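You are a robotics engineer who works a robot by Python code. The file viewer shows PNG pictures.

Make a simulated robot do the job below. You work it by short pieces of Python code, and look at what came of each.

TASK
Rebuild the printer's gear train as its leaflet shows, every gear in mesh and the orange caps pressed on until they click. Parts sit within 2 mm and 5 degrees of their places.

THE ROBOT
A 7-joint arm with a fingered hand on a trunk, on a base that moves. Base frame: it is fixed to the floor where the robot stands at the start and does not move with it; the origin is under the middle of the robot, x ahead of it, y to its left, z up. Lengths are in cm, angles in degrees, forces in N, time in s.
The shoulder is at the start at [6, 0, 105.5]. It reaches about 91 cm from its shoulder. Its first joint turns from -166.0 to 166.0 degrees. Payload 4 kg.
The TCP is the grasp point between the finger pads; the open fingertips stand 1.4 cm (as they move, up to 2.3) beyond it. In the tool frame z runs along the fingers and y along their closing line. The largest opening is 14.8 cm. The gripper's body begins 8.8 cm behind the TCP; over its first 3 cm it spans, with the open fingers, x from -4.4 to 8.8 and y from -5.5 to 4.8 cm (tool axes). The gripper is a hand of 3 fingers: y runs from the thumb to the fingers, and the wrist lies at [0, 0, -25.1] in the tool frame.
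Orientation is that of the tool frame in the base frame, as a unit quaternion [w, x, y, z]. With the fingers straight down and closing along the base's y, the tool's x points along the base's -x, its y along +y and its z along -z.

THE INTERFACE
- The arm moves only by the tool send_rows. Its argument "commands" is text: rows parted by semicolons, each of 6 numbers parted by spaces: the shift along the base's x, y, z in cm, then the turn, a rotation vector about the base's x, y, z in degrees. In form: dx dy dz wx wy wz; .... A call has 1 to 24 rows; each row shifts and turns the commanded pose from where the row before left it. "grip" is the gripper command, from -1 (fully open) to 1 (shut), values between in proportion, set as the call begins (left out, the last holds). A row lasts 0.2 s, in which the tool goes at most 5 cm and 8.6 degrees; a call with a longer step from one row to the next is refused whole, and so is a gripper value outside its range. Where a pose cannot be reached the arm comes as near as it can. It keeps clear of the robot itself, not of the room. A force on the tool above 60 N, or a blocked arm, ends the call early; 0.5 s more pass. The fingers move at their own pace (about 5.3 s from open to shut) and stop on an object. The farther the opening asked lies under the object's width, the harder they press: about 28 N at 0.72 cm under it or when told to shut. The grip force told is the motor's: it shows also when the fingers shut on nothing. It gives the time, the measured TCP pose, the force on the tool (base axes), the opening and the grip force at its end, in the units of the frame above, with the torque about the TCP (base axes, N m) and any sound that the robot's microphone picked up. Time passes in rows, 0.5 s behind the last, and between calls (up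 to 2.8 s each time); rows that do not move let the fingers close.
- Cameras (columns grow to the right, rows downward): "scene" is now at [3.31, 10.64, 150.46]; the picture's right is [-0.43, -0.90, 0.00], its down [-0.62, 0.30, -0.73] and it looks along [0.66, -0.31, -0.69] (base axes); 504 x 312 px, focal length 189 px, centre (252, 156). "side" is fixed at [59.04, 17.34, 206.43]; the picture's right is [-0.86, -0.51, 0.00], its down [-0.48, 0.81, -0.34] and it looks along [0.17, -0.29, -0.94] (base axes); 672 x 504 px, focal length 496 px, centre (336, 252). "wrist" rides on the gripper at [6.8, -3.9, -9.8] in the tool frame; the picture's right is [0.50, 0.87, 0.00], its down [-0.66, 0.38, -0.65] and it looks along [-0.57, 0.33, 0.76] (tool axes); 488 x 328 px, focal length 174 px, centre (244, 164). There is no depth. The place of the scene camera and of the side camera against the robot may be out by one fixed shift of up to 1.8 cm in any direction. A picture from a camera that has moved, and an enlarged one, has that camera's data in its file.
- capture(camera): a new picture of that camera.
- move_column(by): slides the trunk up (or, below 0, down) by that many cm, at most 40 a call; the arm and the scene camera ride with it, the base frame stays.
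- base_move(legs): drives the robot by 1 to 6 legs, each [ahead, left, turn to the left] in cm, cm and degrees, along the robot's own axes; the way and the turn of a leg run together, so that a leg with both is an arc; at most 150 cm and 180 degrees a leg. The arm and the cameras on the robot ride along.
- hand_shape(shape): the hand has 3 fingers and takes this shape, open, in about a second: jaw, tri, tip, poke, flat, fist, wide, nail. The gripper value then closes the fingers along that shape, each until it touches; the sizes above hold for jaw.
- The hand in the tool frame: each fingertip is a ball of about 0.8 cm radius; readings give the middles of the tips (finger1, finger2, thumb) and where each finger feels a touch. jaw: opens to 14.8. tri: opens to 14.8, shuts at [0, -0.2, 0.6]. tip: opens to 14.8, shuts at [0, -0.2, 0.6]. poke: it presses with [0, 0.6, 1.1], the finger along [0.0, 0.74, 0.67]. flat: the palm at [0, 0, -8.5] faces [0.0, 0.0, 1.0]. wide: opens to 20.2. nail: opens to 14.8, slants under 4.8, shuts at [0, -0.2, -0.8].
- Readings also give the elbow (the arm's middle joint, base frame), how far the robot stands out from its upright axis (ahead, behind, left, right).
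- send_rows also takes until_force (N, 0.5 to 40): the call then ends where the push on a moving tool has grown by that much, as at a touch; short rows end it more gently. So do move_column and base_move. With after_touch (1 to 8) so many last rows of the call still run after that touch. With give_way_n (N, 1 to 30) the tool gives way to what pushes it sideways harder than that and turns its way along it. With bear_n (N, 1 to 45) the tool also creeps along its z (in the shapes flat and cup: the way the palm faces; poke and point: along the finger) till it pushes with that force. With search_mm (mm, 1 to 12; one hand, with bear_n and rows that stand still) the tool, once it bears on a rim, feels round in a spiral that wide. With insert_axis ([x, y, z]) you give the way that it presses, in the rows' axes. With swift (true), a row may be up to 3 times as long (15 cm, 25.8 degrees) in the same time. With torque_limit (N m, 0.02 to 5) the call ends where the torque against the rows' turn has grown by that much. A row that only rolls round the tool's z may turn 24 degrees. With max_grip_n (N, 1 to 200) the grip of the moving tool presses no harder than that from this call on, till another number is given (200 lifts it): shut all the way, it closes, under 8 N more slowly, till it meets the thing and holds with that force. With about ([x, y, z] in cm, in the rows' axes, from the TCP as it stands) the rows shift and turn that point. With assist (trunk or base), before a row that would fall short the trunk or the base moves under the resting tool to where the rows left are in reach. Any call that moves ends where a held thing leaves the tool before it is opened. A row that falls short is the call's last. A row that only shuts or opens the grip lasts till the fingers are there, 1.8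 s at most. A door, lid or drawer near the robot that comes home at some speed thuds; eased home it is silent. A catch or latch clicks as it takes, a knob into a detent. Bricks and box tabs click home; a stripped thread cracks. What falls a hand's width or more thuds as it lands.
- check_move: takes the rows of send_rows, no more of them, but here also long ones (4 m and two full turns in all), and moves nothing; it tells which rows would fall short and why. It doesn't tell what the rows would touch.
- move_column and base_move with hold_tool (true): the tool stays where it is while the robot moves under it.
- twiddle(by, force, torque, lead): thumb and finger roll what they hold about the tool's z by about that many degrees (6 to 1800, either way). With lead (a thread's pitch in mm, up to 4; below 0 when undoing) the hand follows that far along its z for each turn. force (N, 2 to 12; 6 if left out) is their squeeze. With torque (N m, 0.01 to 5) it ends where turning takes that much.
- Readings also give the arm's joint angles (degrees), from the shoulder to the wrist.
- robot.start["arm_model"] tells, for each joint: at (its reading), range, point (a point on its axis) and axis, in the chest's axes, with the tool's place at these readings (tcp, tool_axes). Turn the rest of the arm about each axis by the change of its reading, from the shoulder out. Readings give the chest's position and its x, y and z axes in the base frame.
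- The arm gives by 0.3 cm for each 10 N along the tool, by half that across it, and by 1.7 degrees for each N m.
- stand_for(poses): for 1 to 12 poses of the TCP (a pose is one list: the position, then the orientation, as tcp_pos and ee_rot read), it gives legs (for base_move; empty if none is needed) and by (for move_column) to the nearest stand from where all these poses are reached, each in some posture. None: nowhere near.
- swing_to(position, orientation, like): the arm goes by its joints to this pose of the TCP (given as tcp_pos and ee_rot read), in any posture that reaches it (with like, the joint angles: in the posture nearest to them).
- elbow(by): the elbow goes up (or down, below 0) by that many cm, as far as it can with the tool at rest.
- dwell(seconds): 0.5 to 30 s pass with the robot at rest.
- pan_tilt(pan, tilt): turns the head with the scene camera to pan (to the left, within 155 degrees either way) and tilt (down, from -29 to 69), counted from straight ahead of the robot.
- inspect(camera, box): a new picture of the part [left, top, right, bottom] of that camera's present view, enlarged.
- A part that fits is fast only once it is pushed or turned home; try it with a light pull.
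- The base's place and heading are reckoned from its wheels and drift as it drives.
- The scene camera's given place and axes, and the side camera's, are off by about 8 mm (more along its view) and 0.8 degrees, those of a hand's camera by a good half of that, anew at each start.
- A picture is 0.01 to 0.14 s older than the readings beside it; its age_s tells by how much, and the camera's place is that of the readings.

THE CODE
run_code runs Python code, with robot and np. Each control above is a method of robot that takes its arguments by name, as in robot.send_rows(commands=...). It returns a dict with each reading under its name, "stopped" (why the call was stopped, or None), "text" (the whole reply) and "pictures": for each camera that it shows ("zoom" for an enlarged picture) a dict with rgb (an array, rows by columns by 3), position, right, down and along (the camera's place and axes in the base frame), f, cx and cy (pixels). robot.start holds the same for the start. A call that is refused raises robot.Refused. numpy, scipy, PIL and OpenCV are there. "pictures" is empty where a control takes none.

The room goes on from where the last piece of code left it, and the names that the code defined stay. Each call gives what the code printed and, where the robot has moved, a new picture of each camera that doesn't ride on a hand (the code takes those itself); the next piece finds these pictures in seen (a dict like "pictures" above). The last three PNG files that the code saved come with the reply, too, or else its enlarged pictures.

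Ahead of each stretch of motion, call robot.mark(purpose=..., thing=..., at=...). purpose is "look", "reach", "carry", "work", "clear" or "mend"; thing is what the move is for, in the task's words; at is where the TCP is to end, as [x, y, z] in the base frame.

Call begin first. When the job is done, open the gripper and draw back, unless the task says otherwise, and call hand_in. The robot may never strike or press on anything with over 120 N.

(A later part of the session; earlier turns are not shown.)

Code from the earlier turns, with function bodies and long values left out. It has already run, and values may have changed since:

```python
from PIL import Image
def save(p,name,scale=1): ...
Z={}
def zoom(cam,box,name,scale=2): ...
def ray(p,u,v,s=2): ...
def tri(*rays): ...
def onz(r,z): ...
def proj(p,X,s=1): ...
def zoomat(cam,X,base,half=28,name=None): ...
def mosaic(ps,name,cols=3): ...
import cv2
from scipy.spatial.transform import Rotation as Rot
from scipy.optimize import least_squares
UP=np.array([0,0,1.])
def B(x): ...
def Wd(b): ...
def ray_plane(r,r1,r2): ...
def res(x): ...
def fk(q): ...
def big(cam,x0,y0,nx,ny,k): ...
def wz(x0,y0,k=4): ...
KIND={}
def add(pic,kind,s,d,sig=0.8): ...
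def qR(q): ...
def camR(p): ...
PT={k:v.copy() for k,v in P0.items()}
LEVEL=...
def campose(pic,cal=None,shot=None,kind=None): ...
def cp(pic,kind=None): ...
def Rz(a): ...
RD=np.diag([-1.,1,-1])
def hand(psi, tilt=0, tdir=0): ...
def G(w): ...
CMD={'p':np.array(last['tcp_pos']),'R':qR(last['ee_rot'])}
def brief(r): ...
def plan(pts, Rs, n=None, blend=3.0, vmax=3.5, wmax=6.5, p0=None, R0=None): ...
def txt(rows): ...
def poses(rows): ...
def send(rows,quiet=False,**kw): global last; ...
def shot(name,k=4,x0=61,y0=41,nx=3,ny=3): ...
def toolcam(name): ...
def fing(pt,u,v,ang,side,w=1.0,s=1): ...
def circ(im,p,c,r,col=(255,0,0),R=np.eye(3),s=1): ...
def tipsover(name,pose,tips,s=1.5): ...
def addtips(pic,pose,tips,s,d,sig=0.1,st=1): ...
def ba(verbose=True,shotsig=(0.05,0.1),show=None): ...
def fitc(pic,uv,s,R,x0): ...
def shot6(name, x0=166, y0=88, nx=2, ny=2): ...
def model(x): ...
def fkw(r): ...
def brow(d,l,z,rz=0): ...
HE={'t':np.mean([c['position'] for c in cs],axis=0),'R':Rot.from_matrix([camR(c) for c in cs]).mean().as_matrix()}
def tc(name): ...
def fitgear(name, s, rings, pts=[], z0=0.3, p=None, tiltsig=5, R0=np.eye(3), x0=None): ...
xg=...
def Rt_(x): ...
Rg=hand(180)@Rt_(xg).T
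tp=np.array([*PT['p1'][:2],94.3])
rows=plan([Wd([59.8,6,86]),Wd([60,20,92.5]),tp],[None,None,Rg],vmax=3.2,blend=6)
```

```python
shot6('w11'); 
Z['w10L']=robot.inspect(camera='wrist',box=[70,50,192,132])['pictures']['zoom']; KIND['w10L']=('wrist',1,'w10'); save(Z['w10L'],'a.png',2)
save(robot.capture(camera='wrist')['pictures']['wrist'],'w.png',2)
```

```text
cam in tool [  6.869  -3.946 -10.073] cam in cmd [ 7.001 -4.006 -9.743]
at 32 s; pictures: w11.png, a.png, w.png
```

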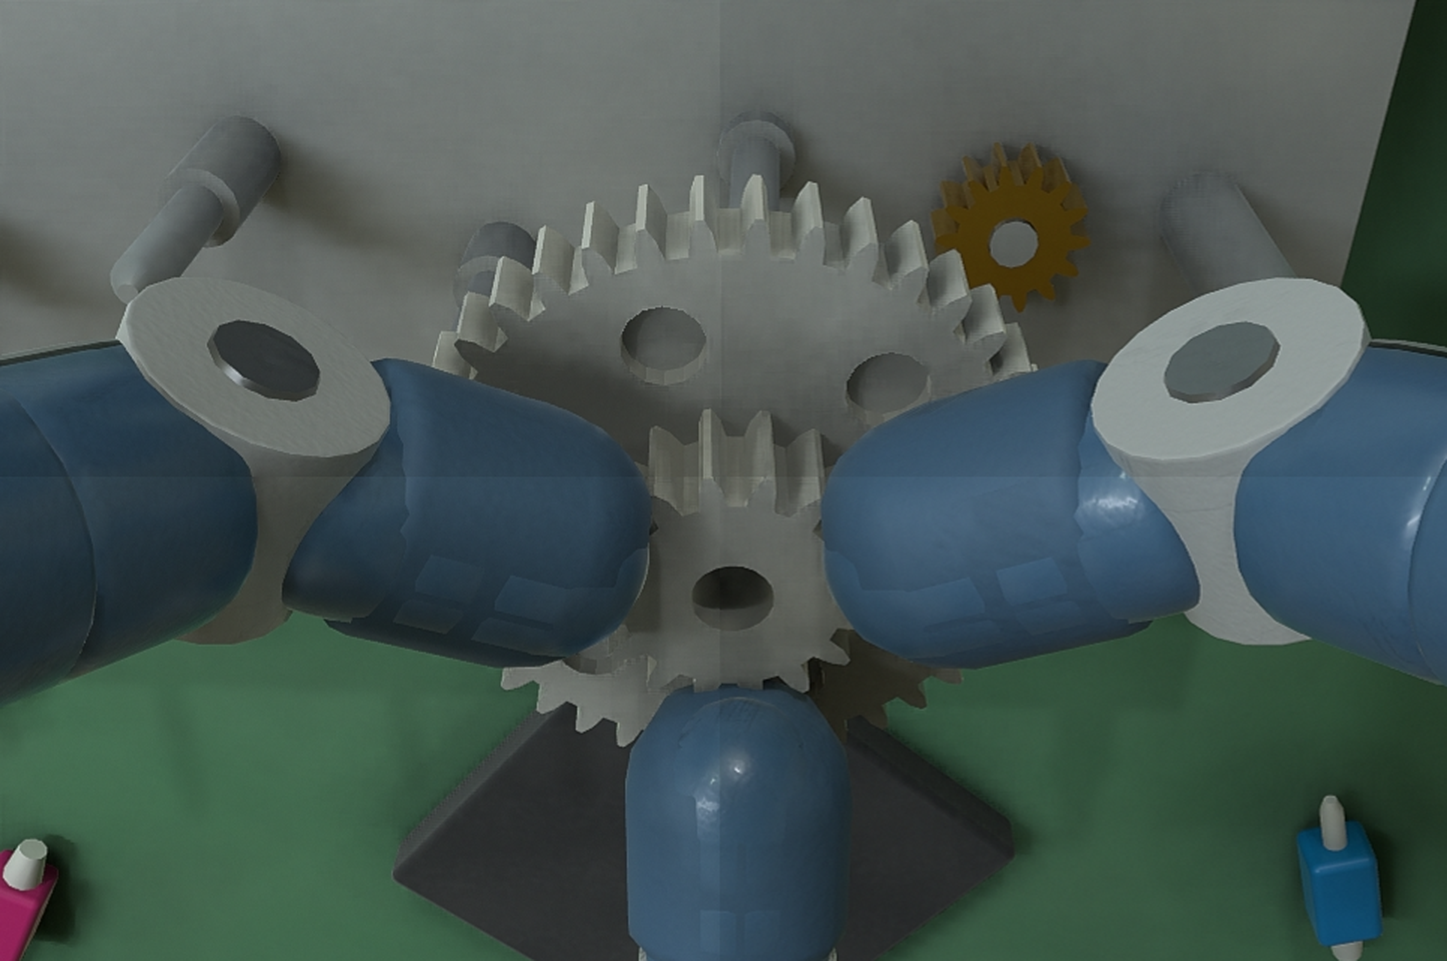

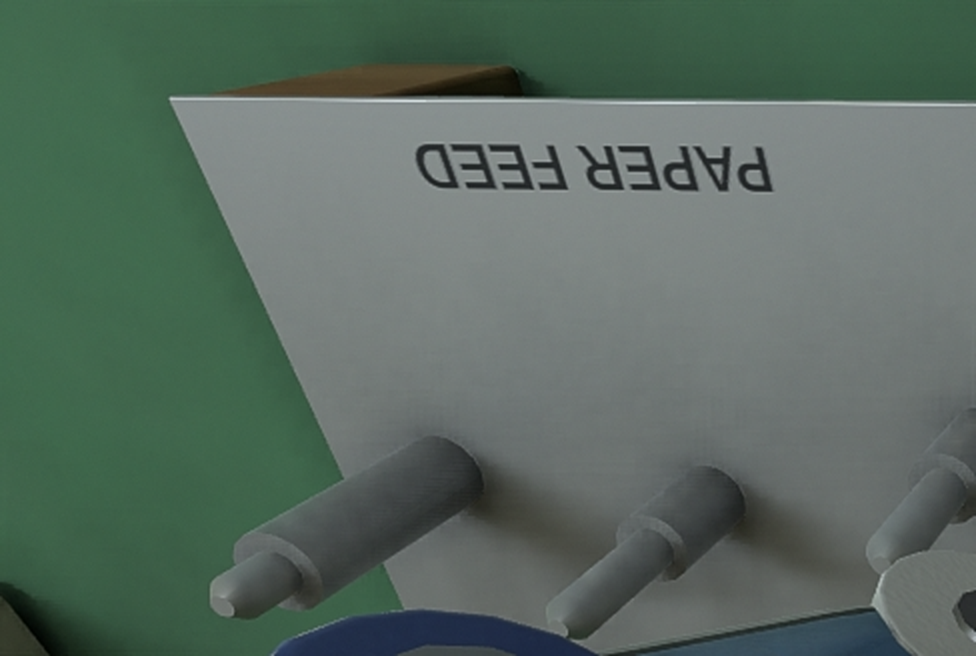

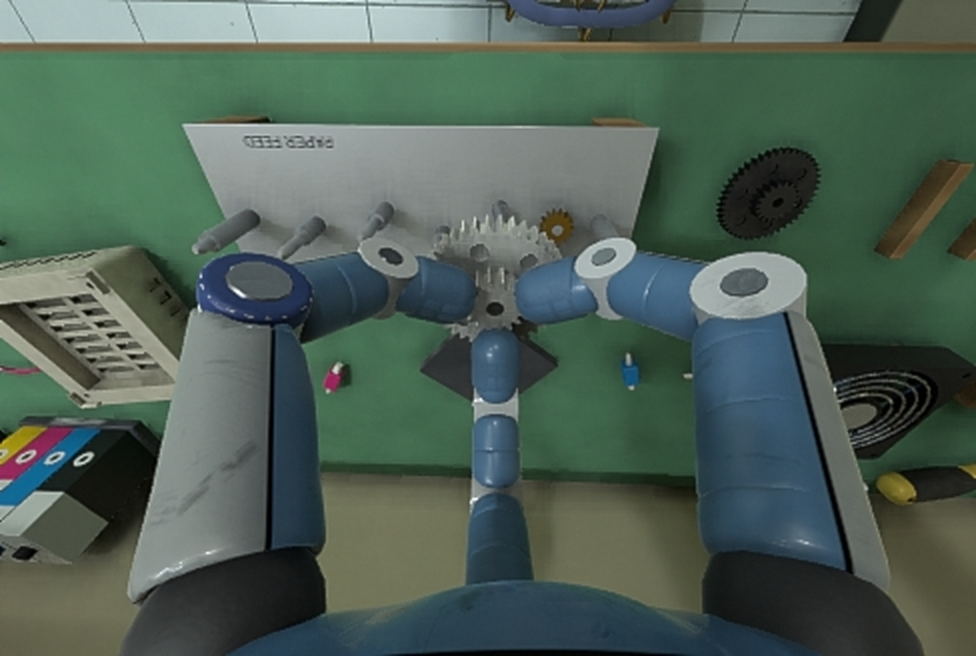

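```python
xg=fitgear('w11',1.5,[([(454,344),(491,304),(534,272),(584,247),(639,229),(697,220),(757,220),(815,228),(870,245),(921,270),(965,303),(1004,342),(922,707),(881,730),(580,731),(540,712),(503,688),(622,746)],2.625,40,0),([(543,227),(592,202),(643,185),(698,176),(756,175),(813,183),(866,199),(916,222),(958,251),(991,285)],2.625,40,-.75)],[(.9,(733,598))])
KIND['w11']=('wrist',1,'w10')
add('w10',('wrist',1,'w10'),1,{'c1':(1220,84),'p4':(84,470),'p3':(322,420),'pin':(916,390)},1.0)
add('w10L',('wrist',1,'w10'),2,{'c2':(169,98),'p5':(222,606),'p4':(558,628),'p3':(878,563)},0.7)
add('w11',('wrist',1,'w10'),1.5,{'pin':(1014,243),'p3':(125,291)},1.0)
Z['w10R']=robot.inspect(camera='wrist',box=[345,70,426.4,124.7])['pictures']['zoom']; KIND['w10R']=('wrist',1,'w10'); save(Z['w10R'],'a.png',2)
ba(shotsig=(0.08,0.12))
```

```text
w11 face centre [-0.112 -0.029  0.565] tilt [0.3  1.62] phase [0.29] rms 1.67 sd [0.   0.   0.01 0.12 0.1 ]
side [0.558 0.32  0.967 0.571 0.104 0.013] [0.313 0.344 0.295 0.155 0.151 0.126]
scene [ 1.456  0.1    2.314  0.102 -0.269  0.653] [0.138 0.122 0.167 0.071 0.104 0.103]
wrist [-0.461  0.692  0.518  0.308  0.007 -0.108] [0.065 0.064 0.071 0.125 0.124 0.118]
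odo [-0.441 -0.481  0.22 ] [0.094 0.104 0.048]
w0 [ 0.01   0.09   0.021 -0.194 -0.007  0.017]
w1 [-0.109  0.039  0.012  0.178  0.078  0.015]
w10 [ 0.07  -0.149  0.046  0.074 -0.075  0.003]
w2 [ 0.003  0.01  -0.067 -0.03   0.006 -0.049]
black [60.381 60.221 81.814] [0.13 0.09 0.11]
blue [88.69  17.457 81.644] [0.11 0.12 0.12]
c0 [66.042 50.977 83.926] [0.11 0.07 0.1 ]
c1 [56.127 50.944 83.934] [0.09 0.07 0.1 ]
c2 [56.112 26.108 83.92 ] [0.05 0.05 0.1 ]
c3 [66.002 26.075 83.924] [0.06 0.06 0.1 ]
cap1 [ 74.383 104.341  81.16 ] [0.3  0.19 0.15]
cap2 [92.587 76.375 81.164] [0.25 0.15 0.15]
fan [77.677 73.534 83.974] [0.2  0.12 0.14]
h0 [ 60.056 109.486  81.2  ] [0.3  0.21 0.17]
h1 [ 58.656 103.669  81.202] [0.27 0.19 0.17]
h2 [ 59.823 100.083  81.201] [0.26 0.18 0.17]
h3 [58.122 96.888 81.202] [0.24 0.18 0.17]
h4 [58.56  92.367 81.201] [0.23 0.16 0.17]
h5 [57.797 88.353 81.202] [0.21 0.15 0.17]
k0 [67.61   3.849 84.129] [0.06 0.11 0.1 ]
k1 [66.111 14.151 84.109] [0.07 0.06 0.08]
k2 [76.51  15.69  84.038] [0.08 0.08 0.09]
k3 [77.986  5.344 84.086] [0.09 0.12 0.1 ]
p0 [61.096 48.891 88.696] [0.09 0.07 0.09]
p1 [60.341 42.99  88.417] [0.08 0.06 0.09]
p2 [61.868 39.569 88.414] [0.08 0.06 0.09]
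p3 [60.482 36.161 88.423] [0.06 0.05 0.09]
p4 [61.441 31.797 88.418] [0.06 0.05 0.09]
p5 [61.095 27.738 88.692] [0.05 0.05 0.09]
pin [61.065 46.295 85.146] [0.09 0.06 0.11]
white [58.248  9.589 81.813] [0.05 0.08 0.11]
white2 [59.453  2.236 81.814] [0.11 0.16 0.11]
yellow [70.257 90.674 81.647] [0.23 0.15 0.12]
a 0.29 ; b 0.46 ; b3 0.00 ; c 0.34 ; c1 0.37 ; c2 0.21 ; d 0.44 ; e 0.47 ; f 0.70 ; fL 0.52 ; fL2 0.21 ; g 0.56 ; w0z 0.54 ; w1 0.84 ; w10 0.60 ; w10L 0.56 ; w11 0.35 ; w2 0.24 ; 
fix [ 0.1  0.2  0.1 -1.4  0.1  0.2 -0.8  0.4  0.4  1.2 -0.5 -0.   0.1  0.8
 -1.8  0.4 -0.5 -0.  -0.3 -0.3  1.5 -0.2  2.2 -1.5  2.   0.8  0.6  0.1
 -0.5 -1.3]
at 32 s; pictures: a.png
```

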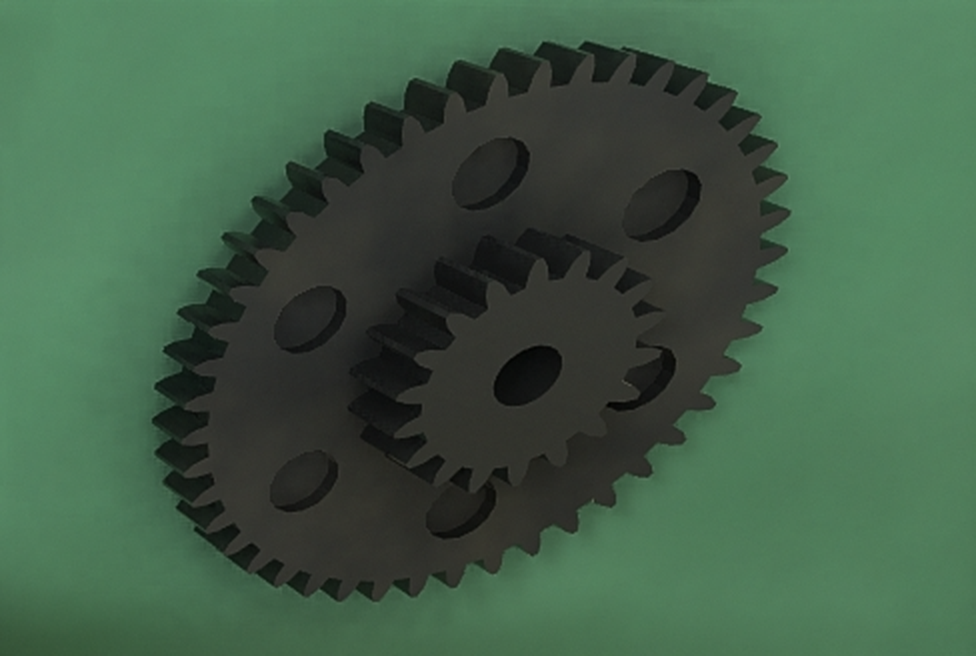

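```python
add('w10R',('wrist',1,'w10'),2,{'black':(527,375)},1.0); ba(False,shotsig=(0.08,0.12))
ZP=np.mean([PT[k][2] for k in ('c0','c1','c2','c3')]); print(ZP,B(PT['black']))
BOSS={'p0':(3.85,.5),'p1':(.3,.45),'p2':(1.15,.45),'p3':(2.0,.45),'p4':(2.0,.45),'p5':(3.85,.5)}
def overlay(name,p,s=1.0):
    im=np.ascontiguousarray(cv2.resize(Z[name]['rgb'],None,fx=s,fy=s,interpolation=cv2.INTER_CUBIC))
    for k,(h,rad) in BOSS.items():
        circ(im,p,[*PT[k][:2],ZP+h],rad,s=s); circ(im,p,PT[k],.11,s=s)
    circ(im,p,PT['pin'],.3,s=s)
    return im
Image.fromarray(overlay('w10',cp('w10'),1.5)[350:800,:1750]).save('a.png')
xm=fitgear('w11',1.5,[([(1090,241),(1087,209),(1070,182),(1038,167),(1004,166),(972,182),(946,208),(937,240),(1020,311),(1052,298),(1078,273)],0.98,14,0)],[(0.03,(1014,243))],p=cp('w11'),R0=RD,x0=[*PT['pin'],0,0],tiltsig=.01)
def toothdir(R,ph): v=R@[np.cos(np.radians(ph)),np.sin(np.radians(ph)),0]; return np.degrees(np.arctan2(v[1],v[0]))
TH={'pin':toothdir(RD,xm[5])}; print(B(xm[:3]),TH)
def toolpose(p):
    R=camR(p)@HE['R'].T; return p['position']-R@HE['t'],R
tp,tR=toolpose(cp('w10')); print('tool by vision',B(tp),'cmd',B(CMD['p']),B(np.degrees(Rot.from_matrix(tR@CMD['R'].T).as_rotvec())))
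def mesh_turn(cA,thA,nA,cB,thB,nB):
    al=np.degrees(np.arctan2(*(cB-cA)[1::-1])); f=((al-thA)*nA+(al+180-thB)*nB)/360-0.5
    return ((f+.5)%1-.5)*360/nB
def level(Rpart):
    z=Rpart[:,2]; ax=np.cross(z,-UP); return Rot.from_rotvec(ax/np.linalg.norm(ax)*np.arcsin(np.linalg.norm(ax))).as_matrix()
Rl=level(tR@Rt_(xg)); dz=mesh_turn(PT['pin'],TH['pin'],14,PT['p1'],toothdir(Rl@tR@Rt_(xg),xg[5]),40); print('turn',dz,np.degrees(Rot.from_matrix(Rl).magnitude()))
print('gear centre',B(tp+tR@xg[:3]),'p1',B(PT['p1']))
```

```text
83.9236526223351 [60.381 60.222 81.801]
w11 face centre [ 75.317 -14.714  84.805] tilt [0. 0.] phase [9.26] rms 0.79 sd [0.03 0.01 0.08 0.01 0.01]
[61.17  46.34  84.805] {'pin': np.float64(170.7384081773143)}
tool by vision [60.131 43.013 94.201] cmd [60.339 43.056 94.3  ] [ 0.147  0.022 -0.226]
turn 0.22176557228632632 5.219475250316245
gear centre [60.18  42.909 93.636] p1 [60.341 42.993 88.416]
at 32 s; pictures: a.png
```

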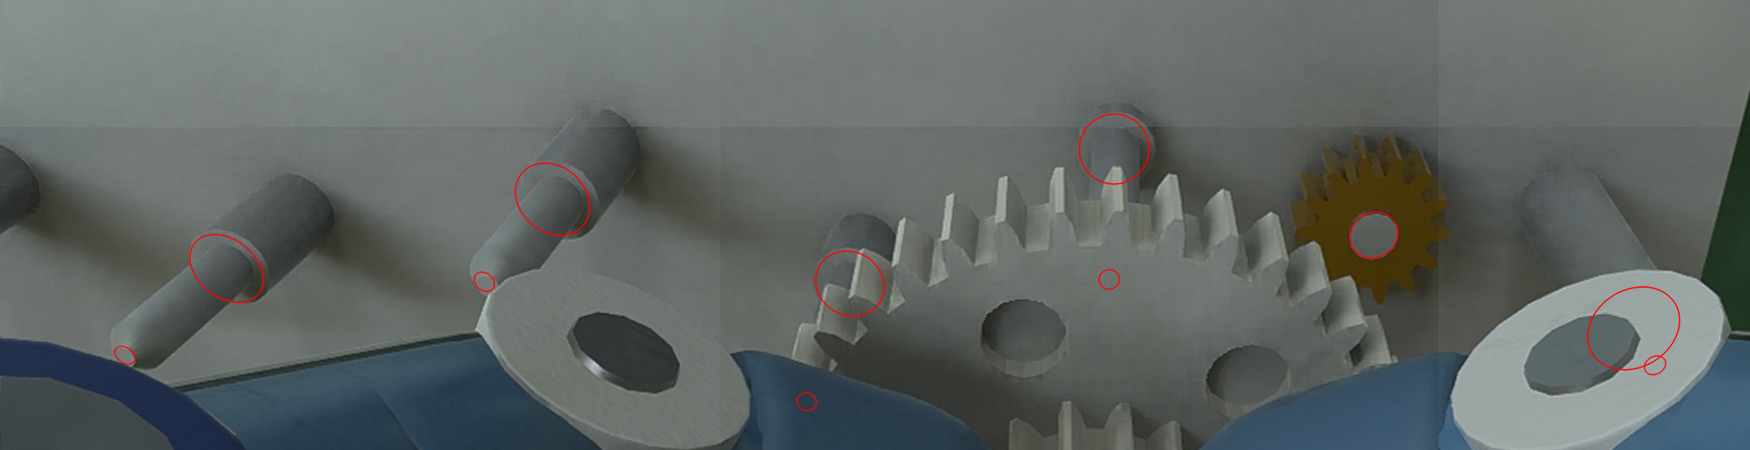

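```python
bt=[(792,212),(788,251),(779,290),(763,330),(743,368),(717,405),(686,442),(652,475),(615,505),(576,531),(535,554),(494,573),(452,587),(412,597),(374,600),(339,600),(307,595),(787,176),(778,143),(760,113),(185,407),(193,368),(208,329),(230,290),(257,251),(288,214),(324,179),(364,147),(408,118),(453,94),(499,75),(545,61),(590,55)]
xb=fitgear('w10R',2,[(bt,2.875,44,0)],[(0.9,(527,375))],p=cp('w10R'),R0=RD,x0=[*PT['black']-[0,0,.9],0,0],tiltsig=.1)
o=cp('w10R')['position']; print(B(xb[:3]),B(PT['black']), 'R by BA',2.875*(o[2]-PT['black'][2]+.9)/(o[2]-xb[2]))
```

```text
w10R face centre [85.273 -4.819 80.725] tilt [-0.31 -0.01] phase [2.33] rms 1.0 sd [0.01 0.01 0.02 0.07 0.07]
[60.43  60.356 80.725] [60.381 60.222 81.801] R by BA 2.8535793390445248
at 32 s; pictures: none, as the robot has not moved
```

```python
xg=fitgear('w11',1.5,[([(454,344),(491,304),(534,272),(584,247),(639,229),(697,220),(757,220),(815,228),(870,245),(921,270),(965,303),(1004,342),(922,707),(881,730),(580,731),(540,712),(503,688),(622,746)],2.605,40,0),([(543,227),(592,202),(643,185),(698,176),(756,175),(813,183),(866,199),(916,222),(958,251),(991,285)],2.605,40,-.75)],[(.9,(733,598))])
def aim(tp,tR,xg,target,turn):
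    # new commanded pose that brings the held part's face centre to target, level, turned by turn
    dR=Rz(turn)@level(tR@Rt_(xg)); newp=np.array(target)-dR@tR@xg[:3]
    return CMD['p']+newp-tp,dR@CMD['R']
pn_,Rn=aim(tp,tR,xg,PT['p1']+Wd([0,.025,1.15]),dz); print(B(pn_))
r=send(plan([pn_],[Rn],n=5))
shot6('w12',x0=126,y0=60,nx=3,ny=3); shot6('w13');
Z['w12L']=robot.inspect(camera='wrist',box=[20,65,142,147])['pictures']['zoom']; KIND['w12L']=KIND['w13']=('wrist',1,'w12'); save(Z['w12L'],'a.png',2)
```

```text
w11 face centre [-0.069 -0.056  0.492] tilt [0.26 1.58] phase [0.3] rms 1.71 sd [0.   0.   0.01 0.12 0.1 ]
[60.504 43.15  90.156]
t 33.1 tcpB [60.45 43.11 90.03] cmdB [60.5  43.15 90.16] rot err [ 0.    0.25 -0.04] F [ 0.3  0.4 -0.6] T [ 0.   -0.03 -0.02] w 1.72 ff 6.0 stopped None
    fingertips: [[1.34, 0.62, -0.85], [-1.45, 0.7, -0.85], [0.0, -1.67, -0.91]] | touch: [[0.88, 0.34, -0.09], [-0.92, 0.48, -0.18], [0.15, -1.18, -0.01]] | joint angles: [-30.6, 18.6, -59.9, 131.1, 24.9, 40.6, -107.8] | joints allow a turn about the tool's z of: [320.0, -80.0] | trunk travel left (down, up): [-49.1, 9.9] elbowB [ 42.5  60.2 137. ]
cam in tool [ 6.947 -3.957 -9.722] cam in cmd [ 6.942 -3.992 -9.632]
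cam in tool [ 6.947 -3.957 -9.722] cam in cmd [ 6.942 -3.992 -9.632]
at 33 s; pictures: scene, side, w12.png, w13.png, a.png
```

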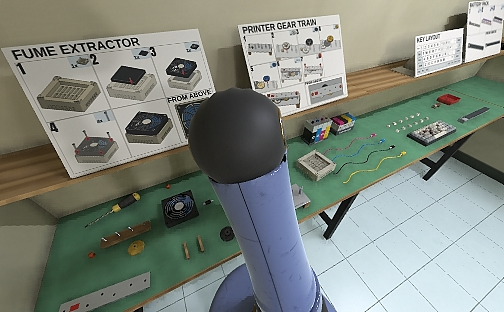

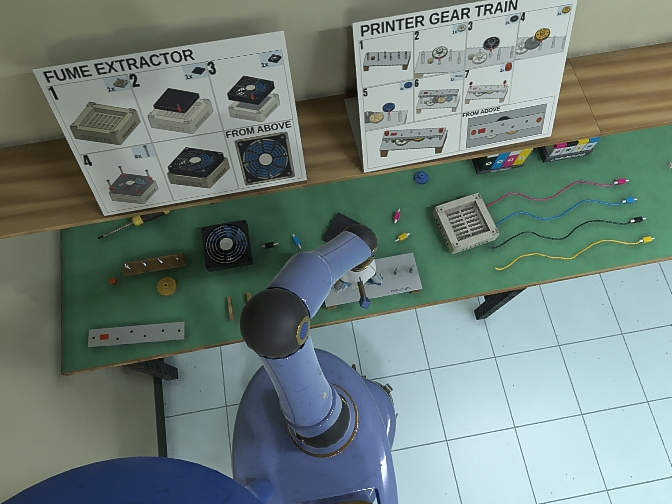

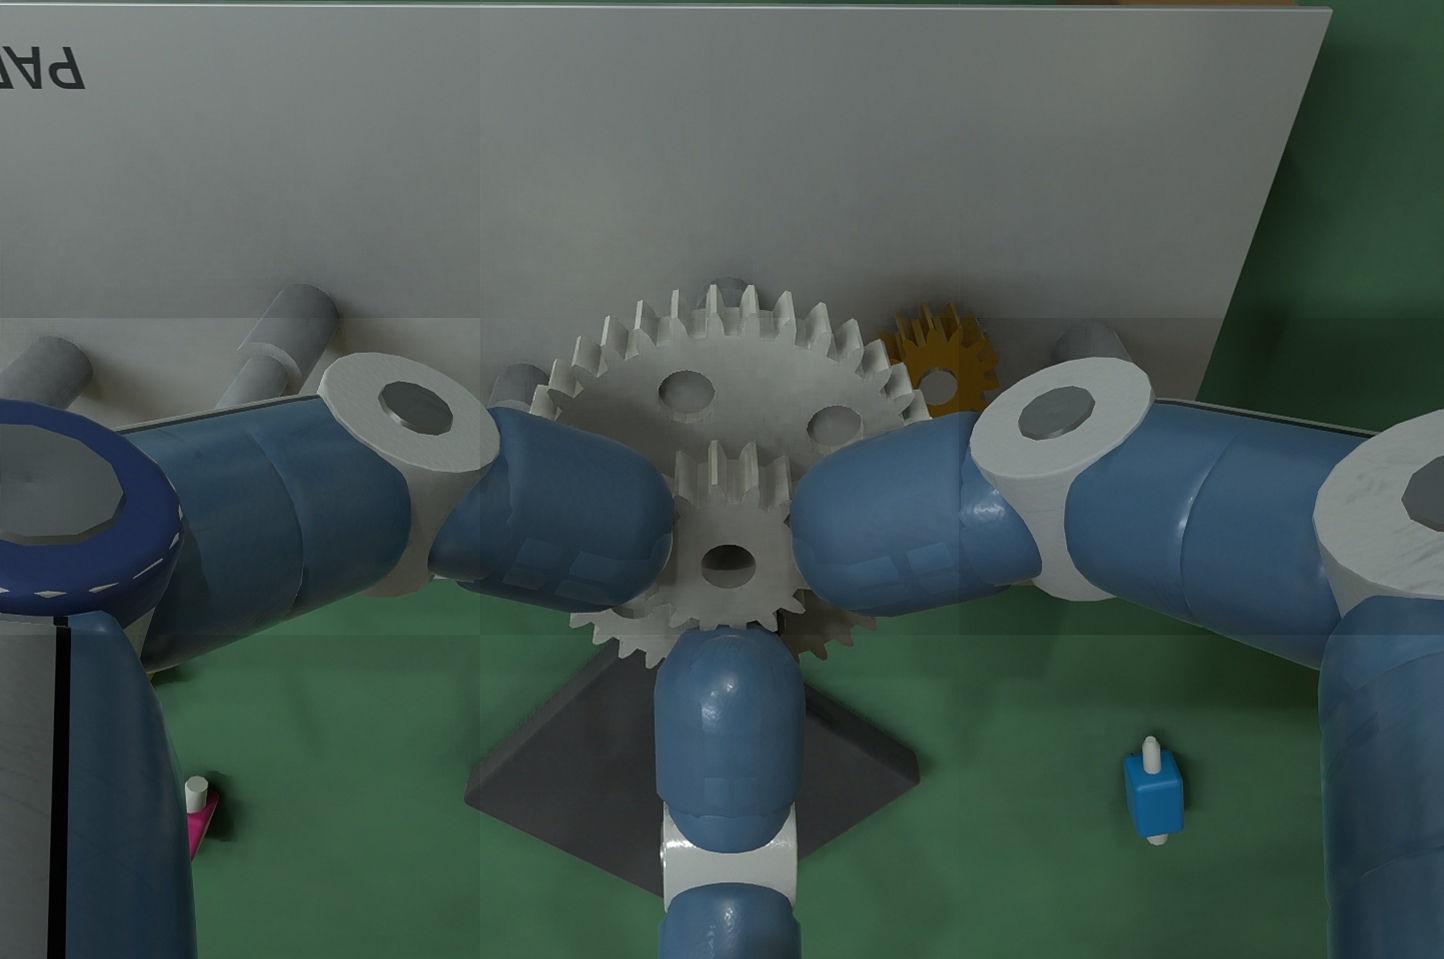

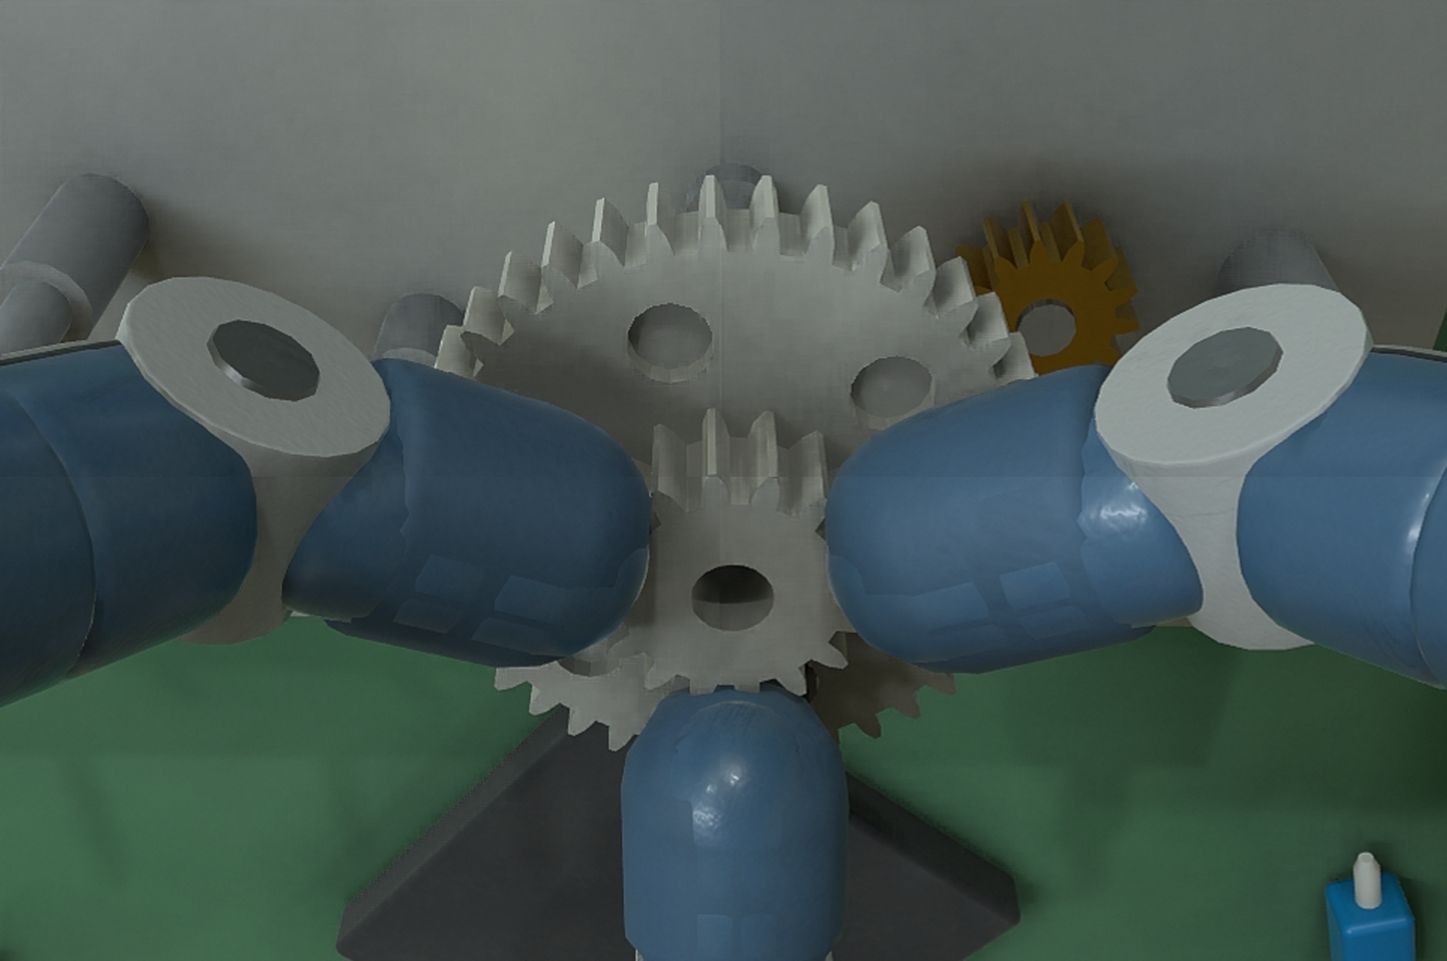

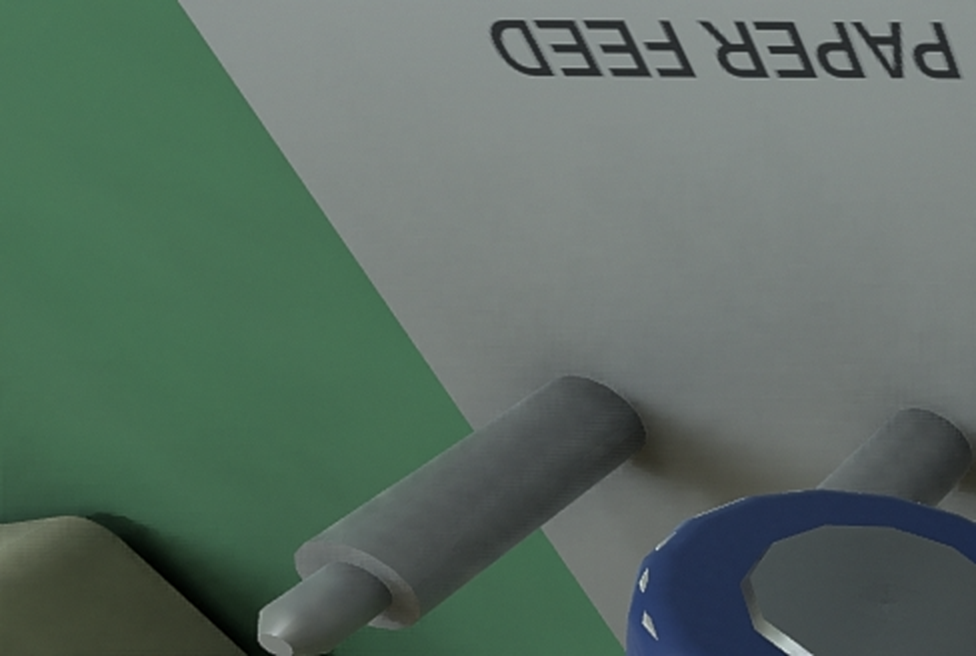

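```python
add('w12',('wrist',1,'w12'),1,{'c1':(1333,10),'pin':(938,386),'tP':(85,89),'fa':(465,801),'fb':(920,780)},1.0)
add('w13',('wrist',1,'w12'),1.5,{'pin':(1046,328)},1.0)
add('w12L',('wrist',1,'w12'),2,{'p5':(276,646),'tP':(960,78)},.7)
add('w10',('wrist',1,'w10'),1,{'tP':(243,143),'fa':(503,810),'fb':(917,794)},1.0); add('w10L',('wrist',1,'w10'),2,{'tP':(773,191)},.7)
add('g',('side',0,None),2,{'tP':(917,603)}); add('b',('side',0,None),2,{'fa':(801,277),'fb':(467,367)}); LEVEL[0].append('tP')
add('w1',('wrist',1,'w1'),1,{'fa':(258,531),'fb':(424,483)},1.2)
ba(shotsig=(0.08,0.12),show=['p1','pin','c1'])
xg=fitgear('w13',1.5,[([(461,335),(500,296),(545,265),(596,241),(651,226),(710,219),(769,220),(827,230),(882,249),(932,276),(974,311),(1010,351),(917,717),(877,738),(571,735),(531,713),(496,687),(612,751)],2.605,40,0),([(552,222),(601,199),(654,184),(710,176),(767,176),(823,186),(877,203),(925,228),(967,260),(998,294)],2.605,40,-.75)],[(.9,(733,598))])
tp,tR=toolpose(cp('w12')); Rw=tR@Rt_(xg); print('tool',B(tp),'face',B(tp+tR@xg[:3]),'bottom',B(tp+tR@xg[:3]+.75*Rw[:,2]),'axis',B(Rw[:,2]))
dz=mesh_turn(PT['pin'],TH['pin'],14,PT['p1'],toothdir(level(Rw)@Rw,xg[5]),40); print('turn',dz)
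```

```text
side [0.579 0.175 0.901 0.521 0.078 0.054] [0.295 0.329 0.272 0.148 0.141 0.121]
scene [ 1.44   0.059  2.283  0.088 -0.262  0.681] [0.133 0.116 0.155 0.069 0.1   0.098]
wrist [-0.425  0.692  0.498  0.311 -0.035 -0.05 ] [0.063 0.057 0.068 0.117 0.116 0.11 ]
odo [-0.477 -0.494  0.226] [0.089 0.102 0.048]
w1 [-0.146  0.032  0.03   0.157  0.104 -0.021]
w10 [ 0.034 -0.166  0.067 -0.037 -0.066 -0.011]
w12 [ 0.078  0.008 -0.047  0.122 -0.036  0.085]
w2 [-0.019  0.011 -0.055 -0.016  0.    -0.062]
c1 [56.163 50.952 83.913] [0.09 0.06 0.09]
p1 [60.363 42.99  88.411] [0.07 0.06 0.08]
pin [61.117 46.295 85.055] [0.08 0.06 0.1 ]
a 0.30 ; b 0.58 ; b3 0.00 ; c 0.35 ; c1 0.38 ; c2 0.21 ; d 0.45 ; e 0.47 ; f 0.71 ; fL 0.55 ; fL2 0.20 ; g 0.58 ; w0z 0.53 ; w1 18.37 ('fb', [52.4, 96.8]); w10 0.75 ; w10L 0.54 ; w10R 0.24 ; w11 0.41 ; w12 0.60 ; w12L 0.43 ; w13 0.65 ; w2 0.26 ; 
fix [-0.   0.2  0.  -1.4  0.1  0.3 -0.7  0.4  0.5  1.3 -0.5 -0.   0.   0.7
 -1.8  0.4 -0.5  0.1 -0.3 -0.2  1.6 -0.   2.3 -1.4  2.1  0.9  0.6  0.1
 -0.6 -1.3]
w13 face centre [-0.064 -0.056  0.451] tilt [-0.36  0.66] phase [2.11] rms 1.82 sd [0.   0.   0.01 0.12 0.1 ]
tool [60.37  43.079 90.079] face [60.407 42.993 89.63 ] bottom [60.418 42.991 88.88 ] axis [ 0.015 -0.003 -1.   ]
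turn 1.3685457854630414
at 33 s; pictures: none, as the robot has not moved
```

```python
add('w1',('wrist',1,'w1'),1,{'fb':(489,601)},1.2); ba(False,shotsig=(0.08,0.12)); tp,tR=toolpose(cp('w12'))
pn_,Rn=aim(tp,tR,xg,PT['p1']+Wd([0,.02,0.85]),dz)
rows=list(plan([pn_],[Rn],n=2))+[brow(0,0,-.25)]*4+[brow(0,0,-.4)]*5+[brow(0,0,-.2)]*7
r=send(rows,until_force=3.0)
shot6('w14');
```

```text
t 37.1 tcpB [60.33 43.17 85.36] cmdB [60.48 43.17 85.37] rot err [ 0.15 -0.01 -0.11] F [ 0.5 -0.7 -0.2] T [ 0.   -0.01  0.04] w 1.71 ff 5.8 stopped None
    fingertips: [[1.4, 0.69, -0.81], [-1.27, 0.72, -0.92], [0.05, -1.66, -0.83]] | touch: [[1.03, 0.29, -0.06], [-0.99, 0.31, -0.15], [0.01, -1.19, -0.04]] | joint angles: [-22.4, 26.1, -51.7, 132.3, 36.2, 35.6, -119.0] | joints allow a turn about the tool's z of: [320.0, -150.0] | trunk travel left (down, up): [-49.1, 9.9] elbowB [ 46.7  60.1 134.9]
cam in tool [ 6.791 -3.867 -9.794] cam in cmd [ 6.922 -3.944 -9.787]
at 37 s; pictures: scene, side, w14.png
```

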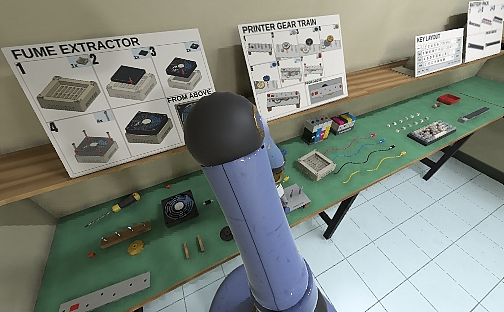

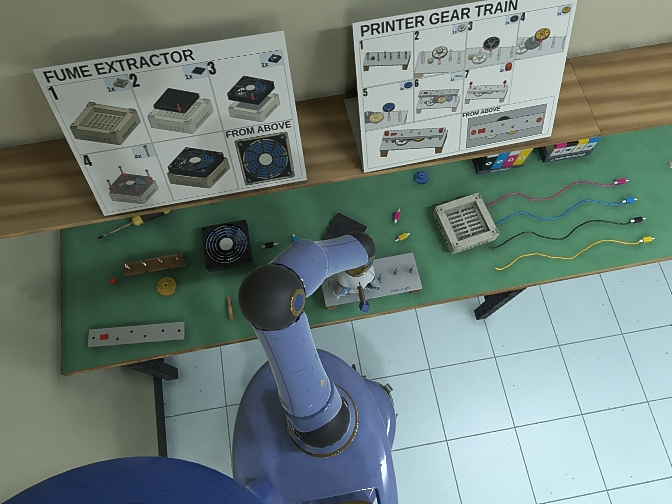

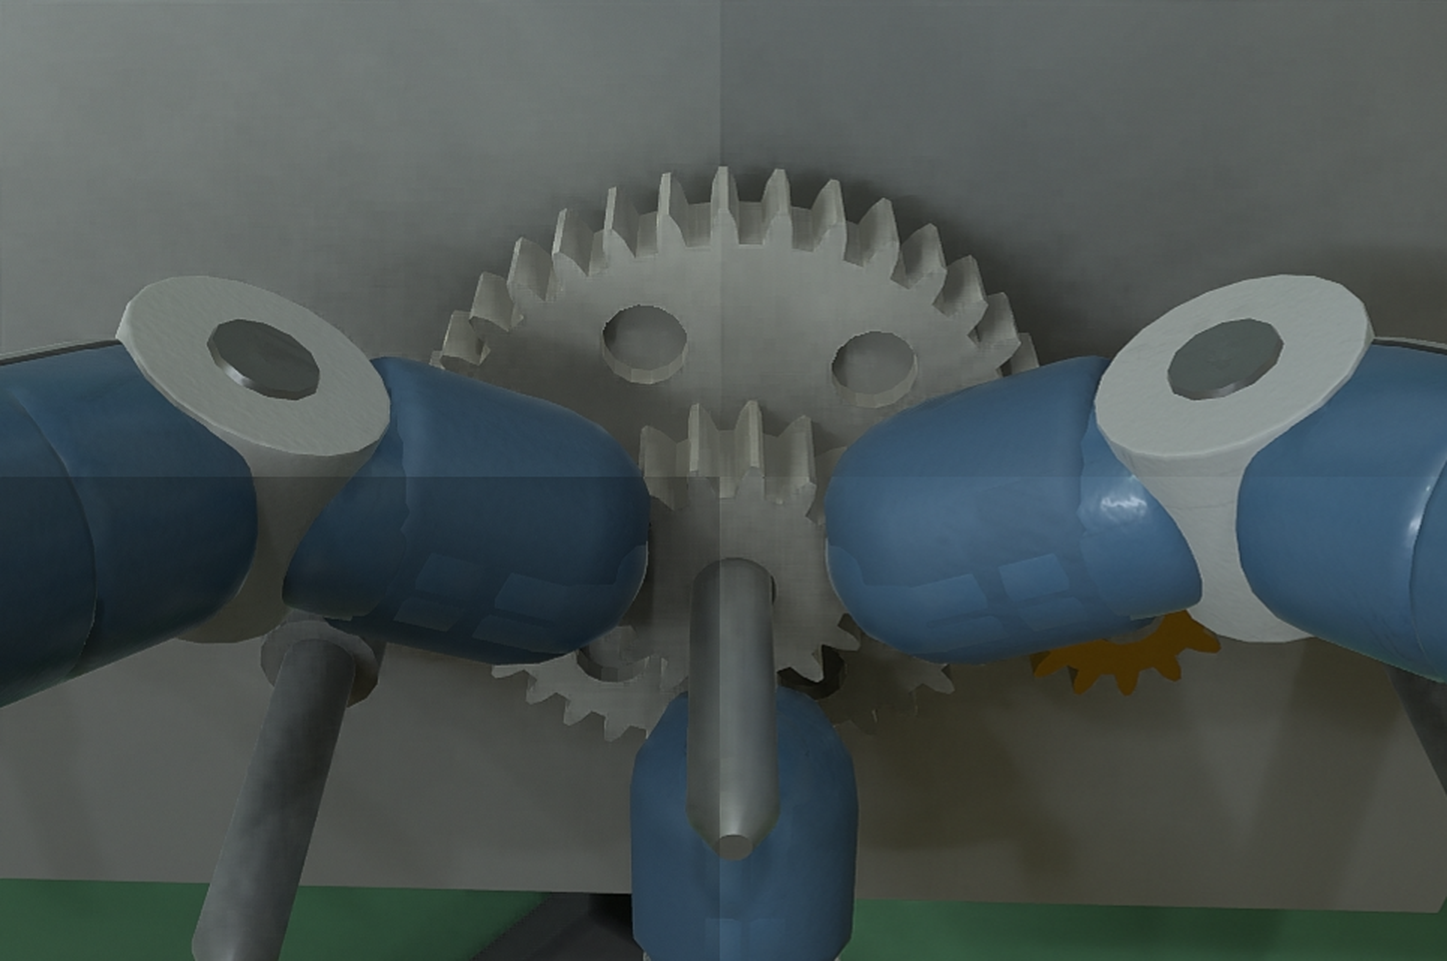

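```python
r=send([brow(0,0,-.1)]*7,until_force=2.5)
shot6('w15');
```

```text
t 38.1 tcpB [60.33 43.17 85.34] cmdB [60.48 43.17 84.67] rot err [ 0.15 -0.01 -0.11] F [-1.  -0.1  0.9] T [0.02 0.01 0.04] w 1.72 ff 6.2 stopped stopped in row 2: the force on the tool changed by as much as was asked; the commanded pose now lies on the row's line, as far along as the tool got
    fingertips: [[1.4, 0.69, -0.81], [-1.27, 0.72, -0.92], [0.05, -1.66, -0.83]] | touch: [[1.03, 0.3, -0.04], [-0.99, 0.31, -0.11], [-0.04, -1.17, -0.12]] | joint angles: [-22.2, 26.1, -51.6, 132.3, 36.2, 35.6, -119.0] | joints allow a turn about the tool's z of: [320.0, -150.0] | trunk travel left (down, up): [-49.1, 9.9] | stopped in row 2: the force on the tool changed by as much as was asked; the commanded pose now lies on the row's line, as far along as the tool got elbowB [ 46.7  60.1 134.9]
cam in tool [ 6.801 -3.865 -9.795] cam in cmd [ 6.797 -3.876 -9.792]
at 38 s; pictures: scene, side, w15.png
```

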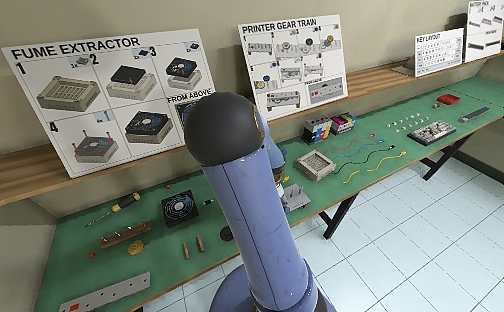

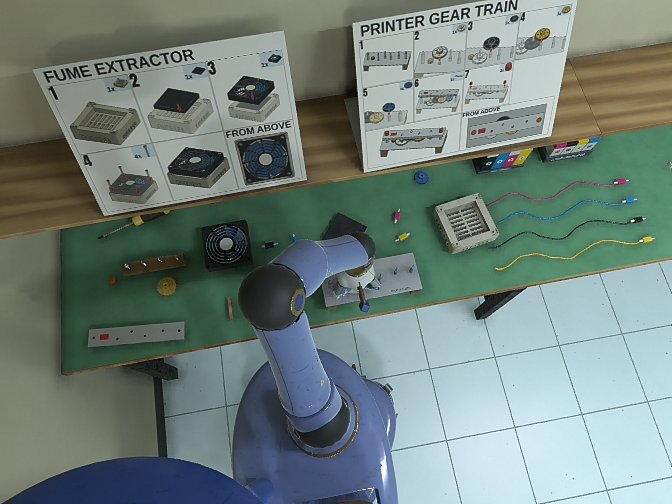

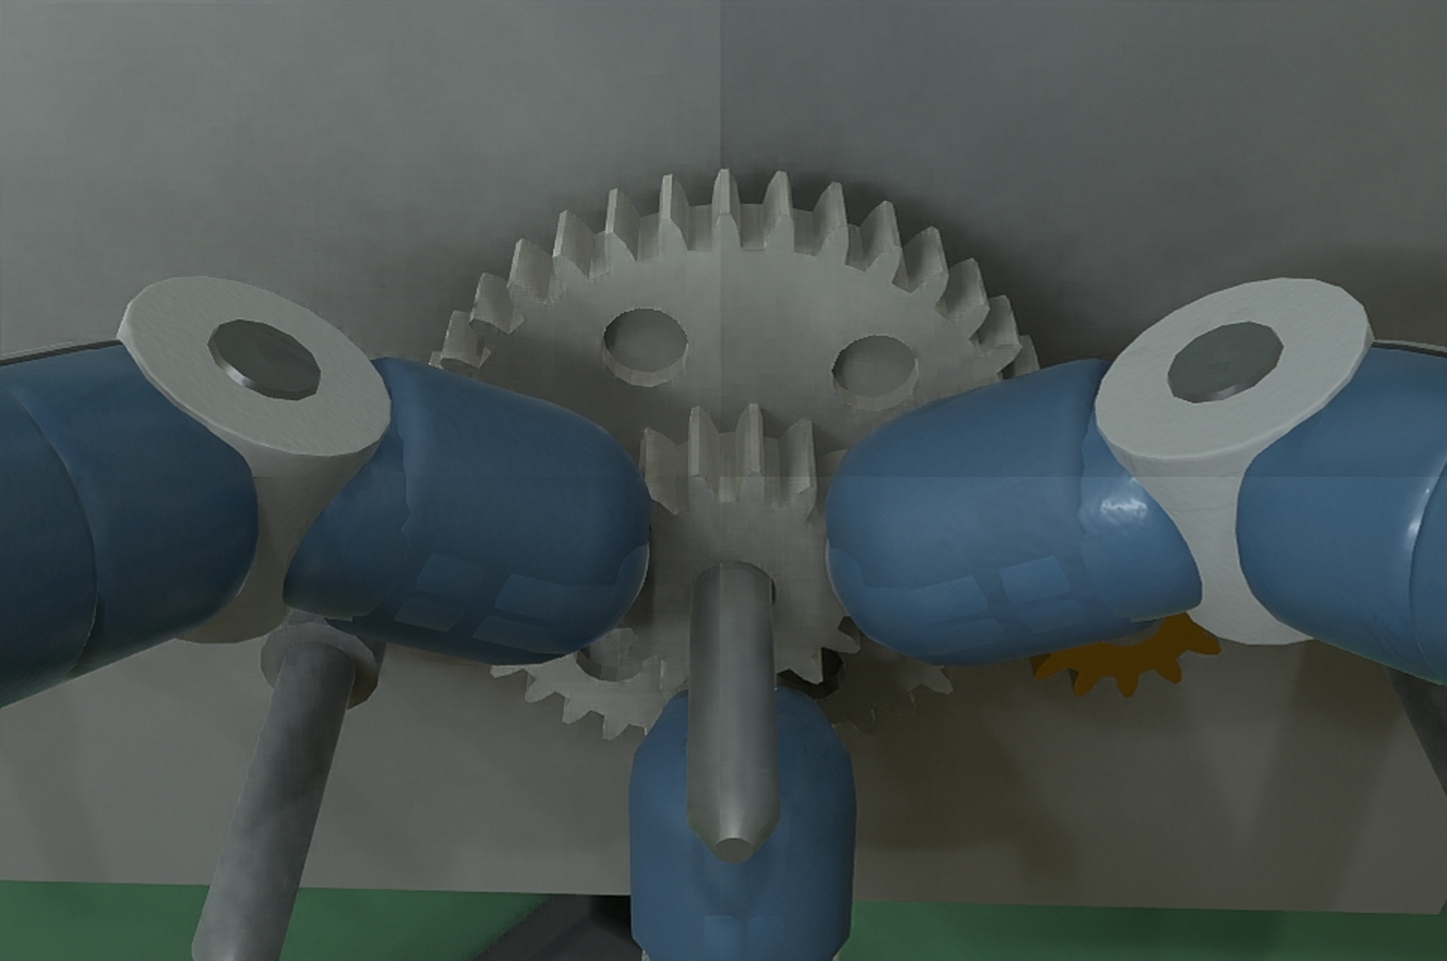

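```python
robot.mark(purpose='clear',thing='white gear',at=[float(v) for v in CMD['p']+[0,0,4.8]])
r=send([brow(0,0,0),brow(0,0,.05),brow(0,0,.6),brow(0,0,1.4),brow(0,0,1.6),brow(0,0,1.2)],grip=G(3.5))
shot6('w16',y0=80)
robot.mark(purpose='reach',thing='black gear',at=[float(v) for v in PT['black']-[0,0,1]])
b=PT['black']+Wd([.1,.1,0])
rows=plan([Wd([60.4,46,91.2]),Wd([60.4,57,91]),b+[0,0,6],b+[0,0,2.0]],[None,None,hand(120),None],vmax=3,wmax=7.5,blend=3); print(len(rows))
r=send(rows)
shot6('w17');
```

```text
t 40.8 tcpB [60.53 43.16 90.2 ] cmdB [60.33 43.17 90.19] rot err [ 0.17 -0.13 -0.11] F [ 0.8 -0.9  0.5] T [ 0.01 -0.01  0.  ] w 3.42 ff 0.0 stopped None
    fingertips: [[2.12, 1.19, -0.83], [-2.26, 1.19, -0.89], [-0.09, -2.51, -0.84]] | joint angles: [-30.6, 19.3, -60.2, 130.1, 25.2, 42.0, -109.4] | joints allow a turn about the tool's z of: [320.0, -80.0] | trunk travel left (down, up): [-49.1, 9.9] elbowB [ 42.9  60.7 136.6]
cam in tool [ 6.947 -3.836 -9.732] cam in cmd [ 6.783 -3.766 -9.723]
13
t 43.7 tcpB [60.71 60.41 83.72] cmdB [60.53 60.34 83.78] rot err [0.15 0.07 0.14] F [-0.   0.8  0.4] T [ 0.01  0.01 -0.03] w 3.43 ff 0.0 stopped None
    fingertips: [[2.16, 1.27, -0.69], [-2.26, 1.19, -0.89], [-0.09, -2.51, -0.84]] | joint angles: [-62.0, 33.5, -62.4, 136.8, 52.0, 38.6, -41.9] | joints allow a turn about the tool's z of: [230.0, -240.0] | trunk travel left (down, up): [-49.1, 9.9] elbowB [ 42.6  72.7 132.8]
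cam in tool [ 6.84  -4.064 -9.718] cam in cmd [ 6.876 -3.896 -9.677]
at 44 s; pictures: scene, side, w16.png, w17.png
```

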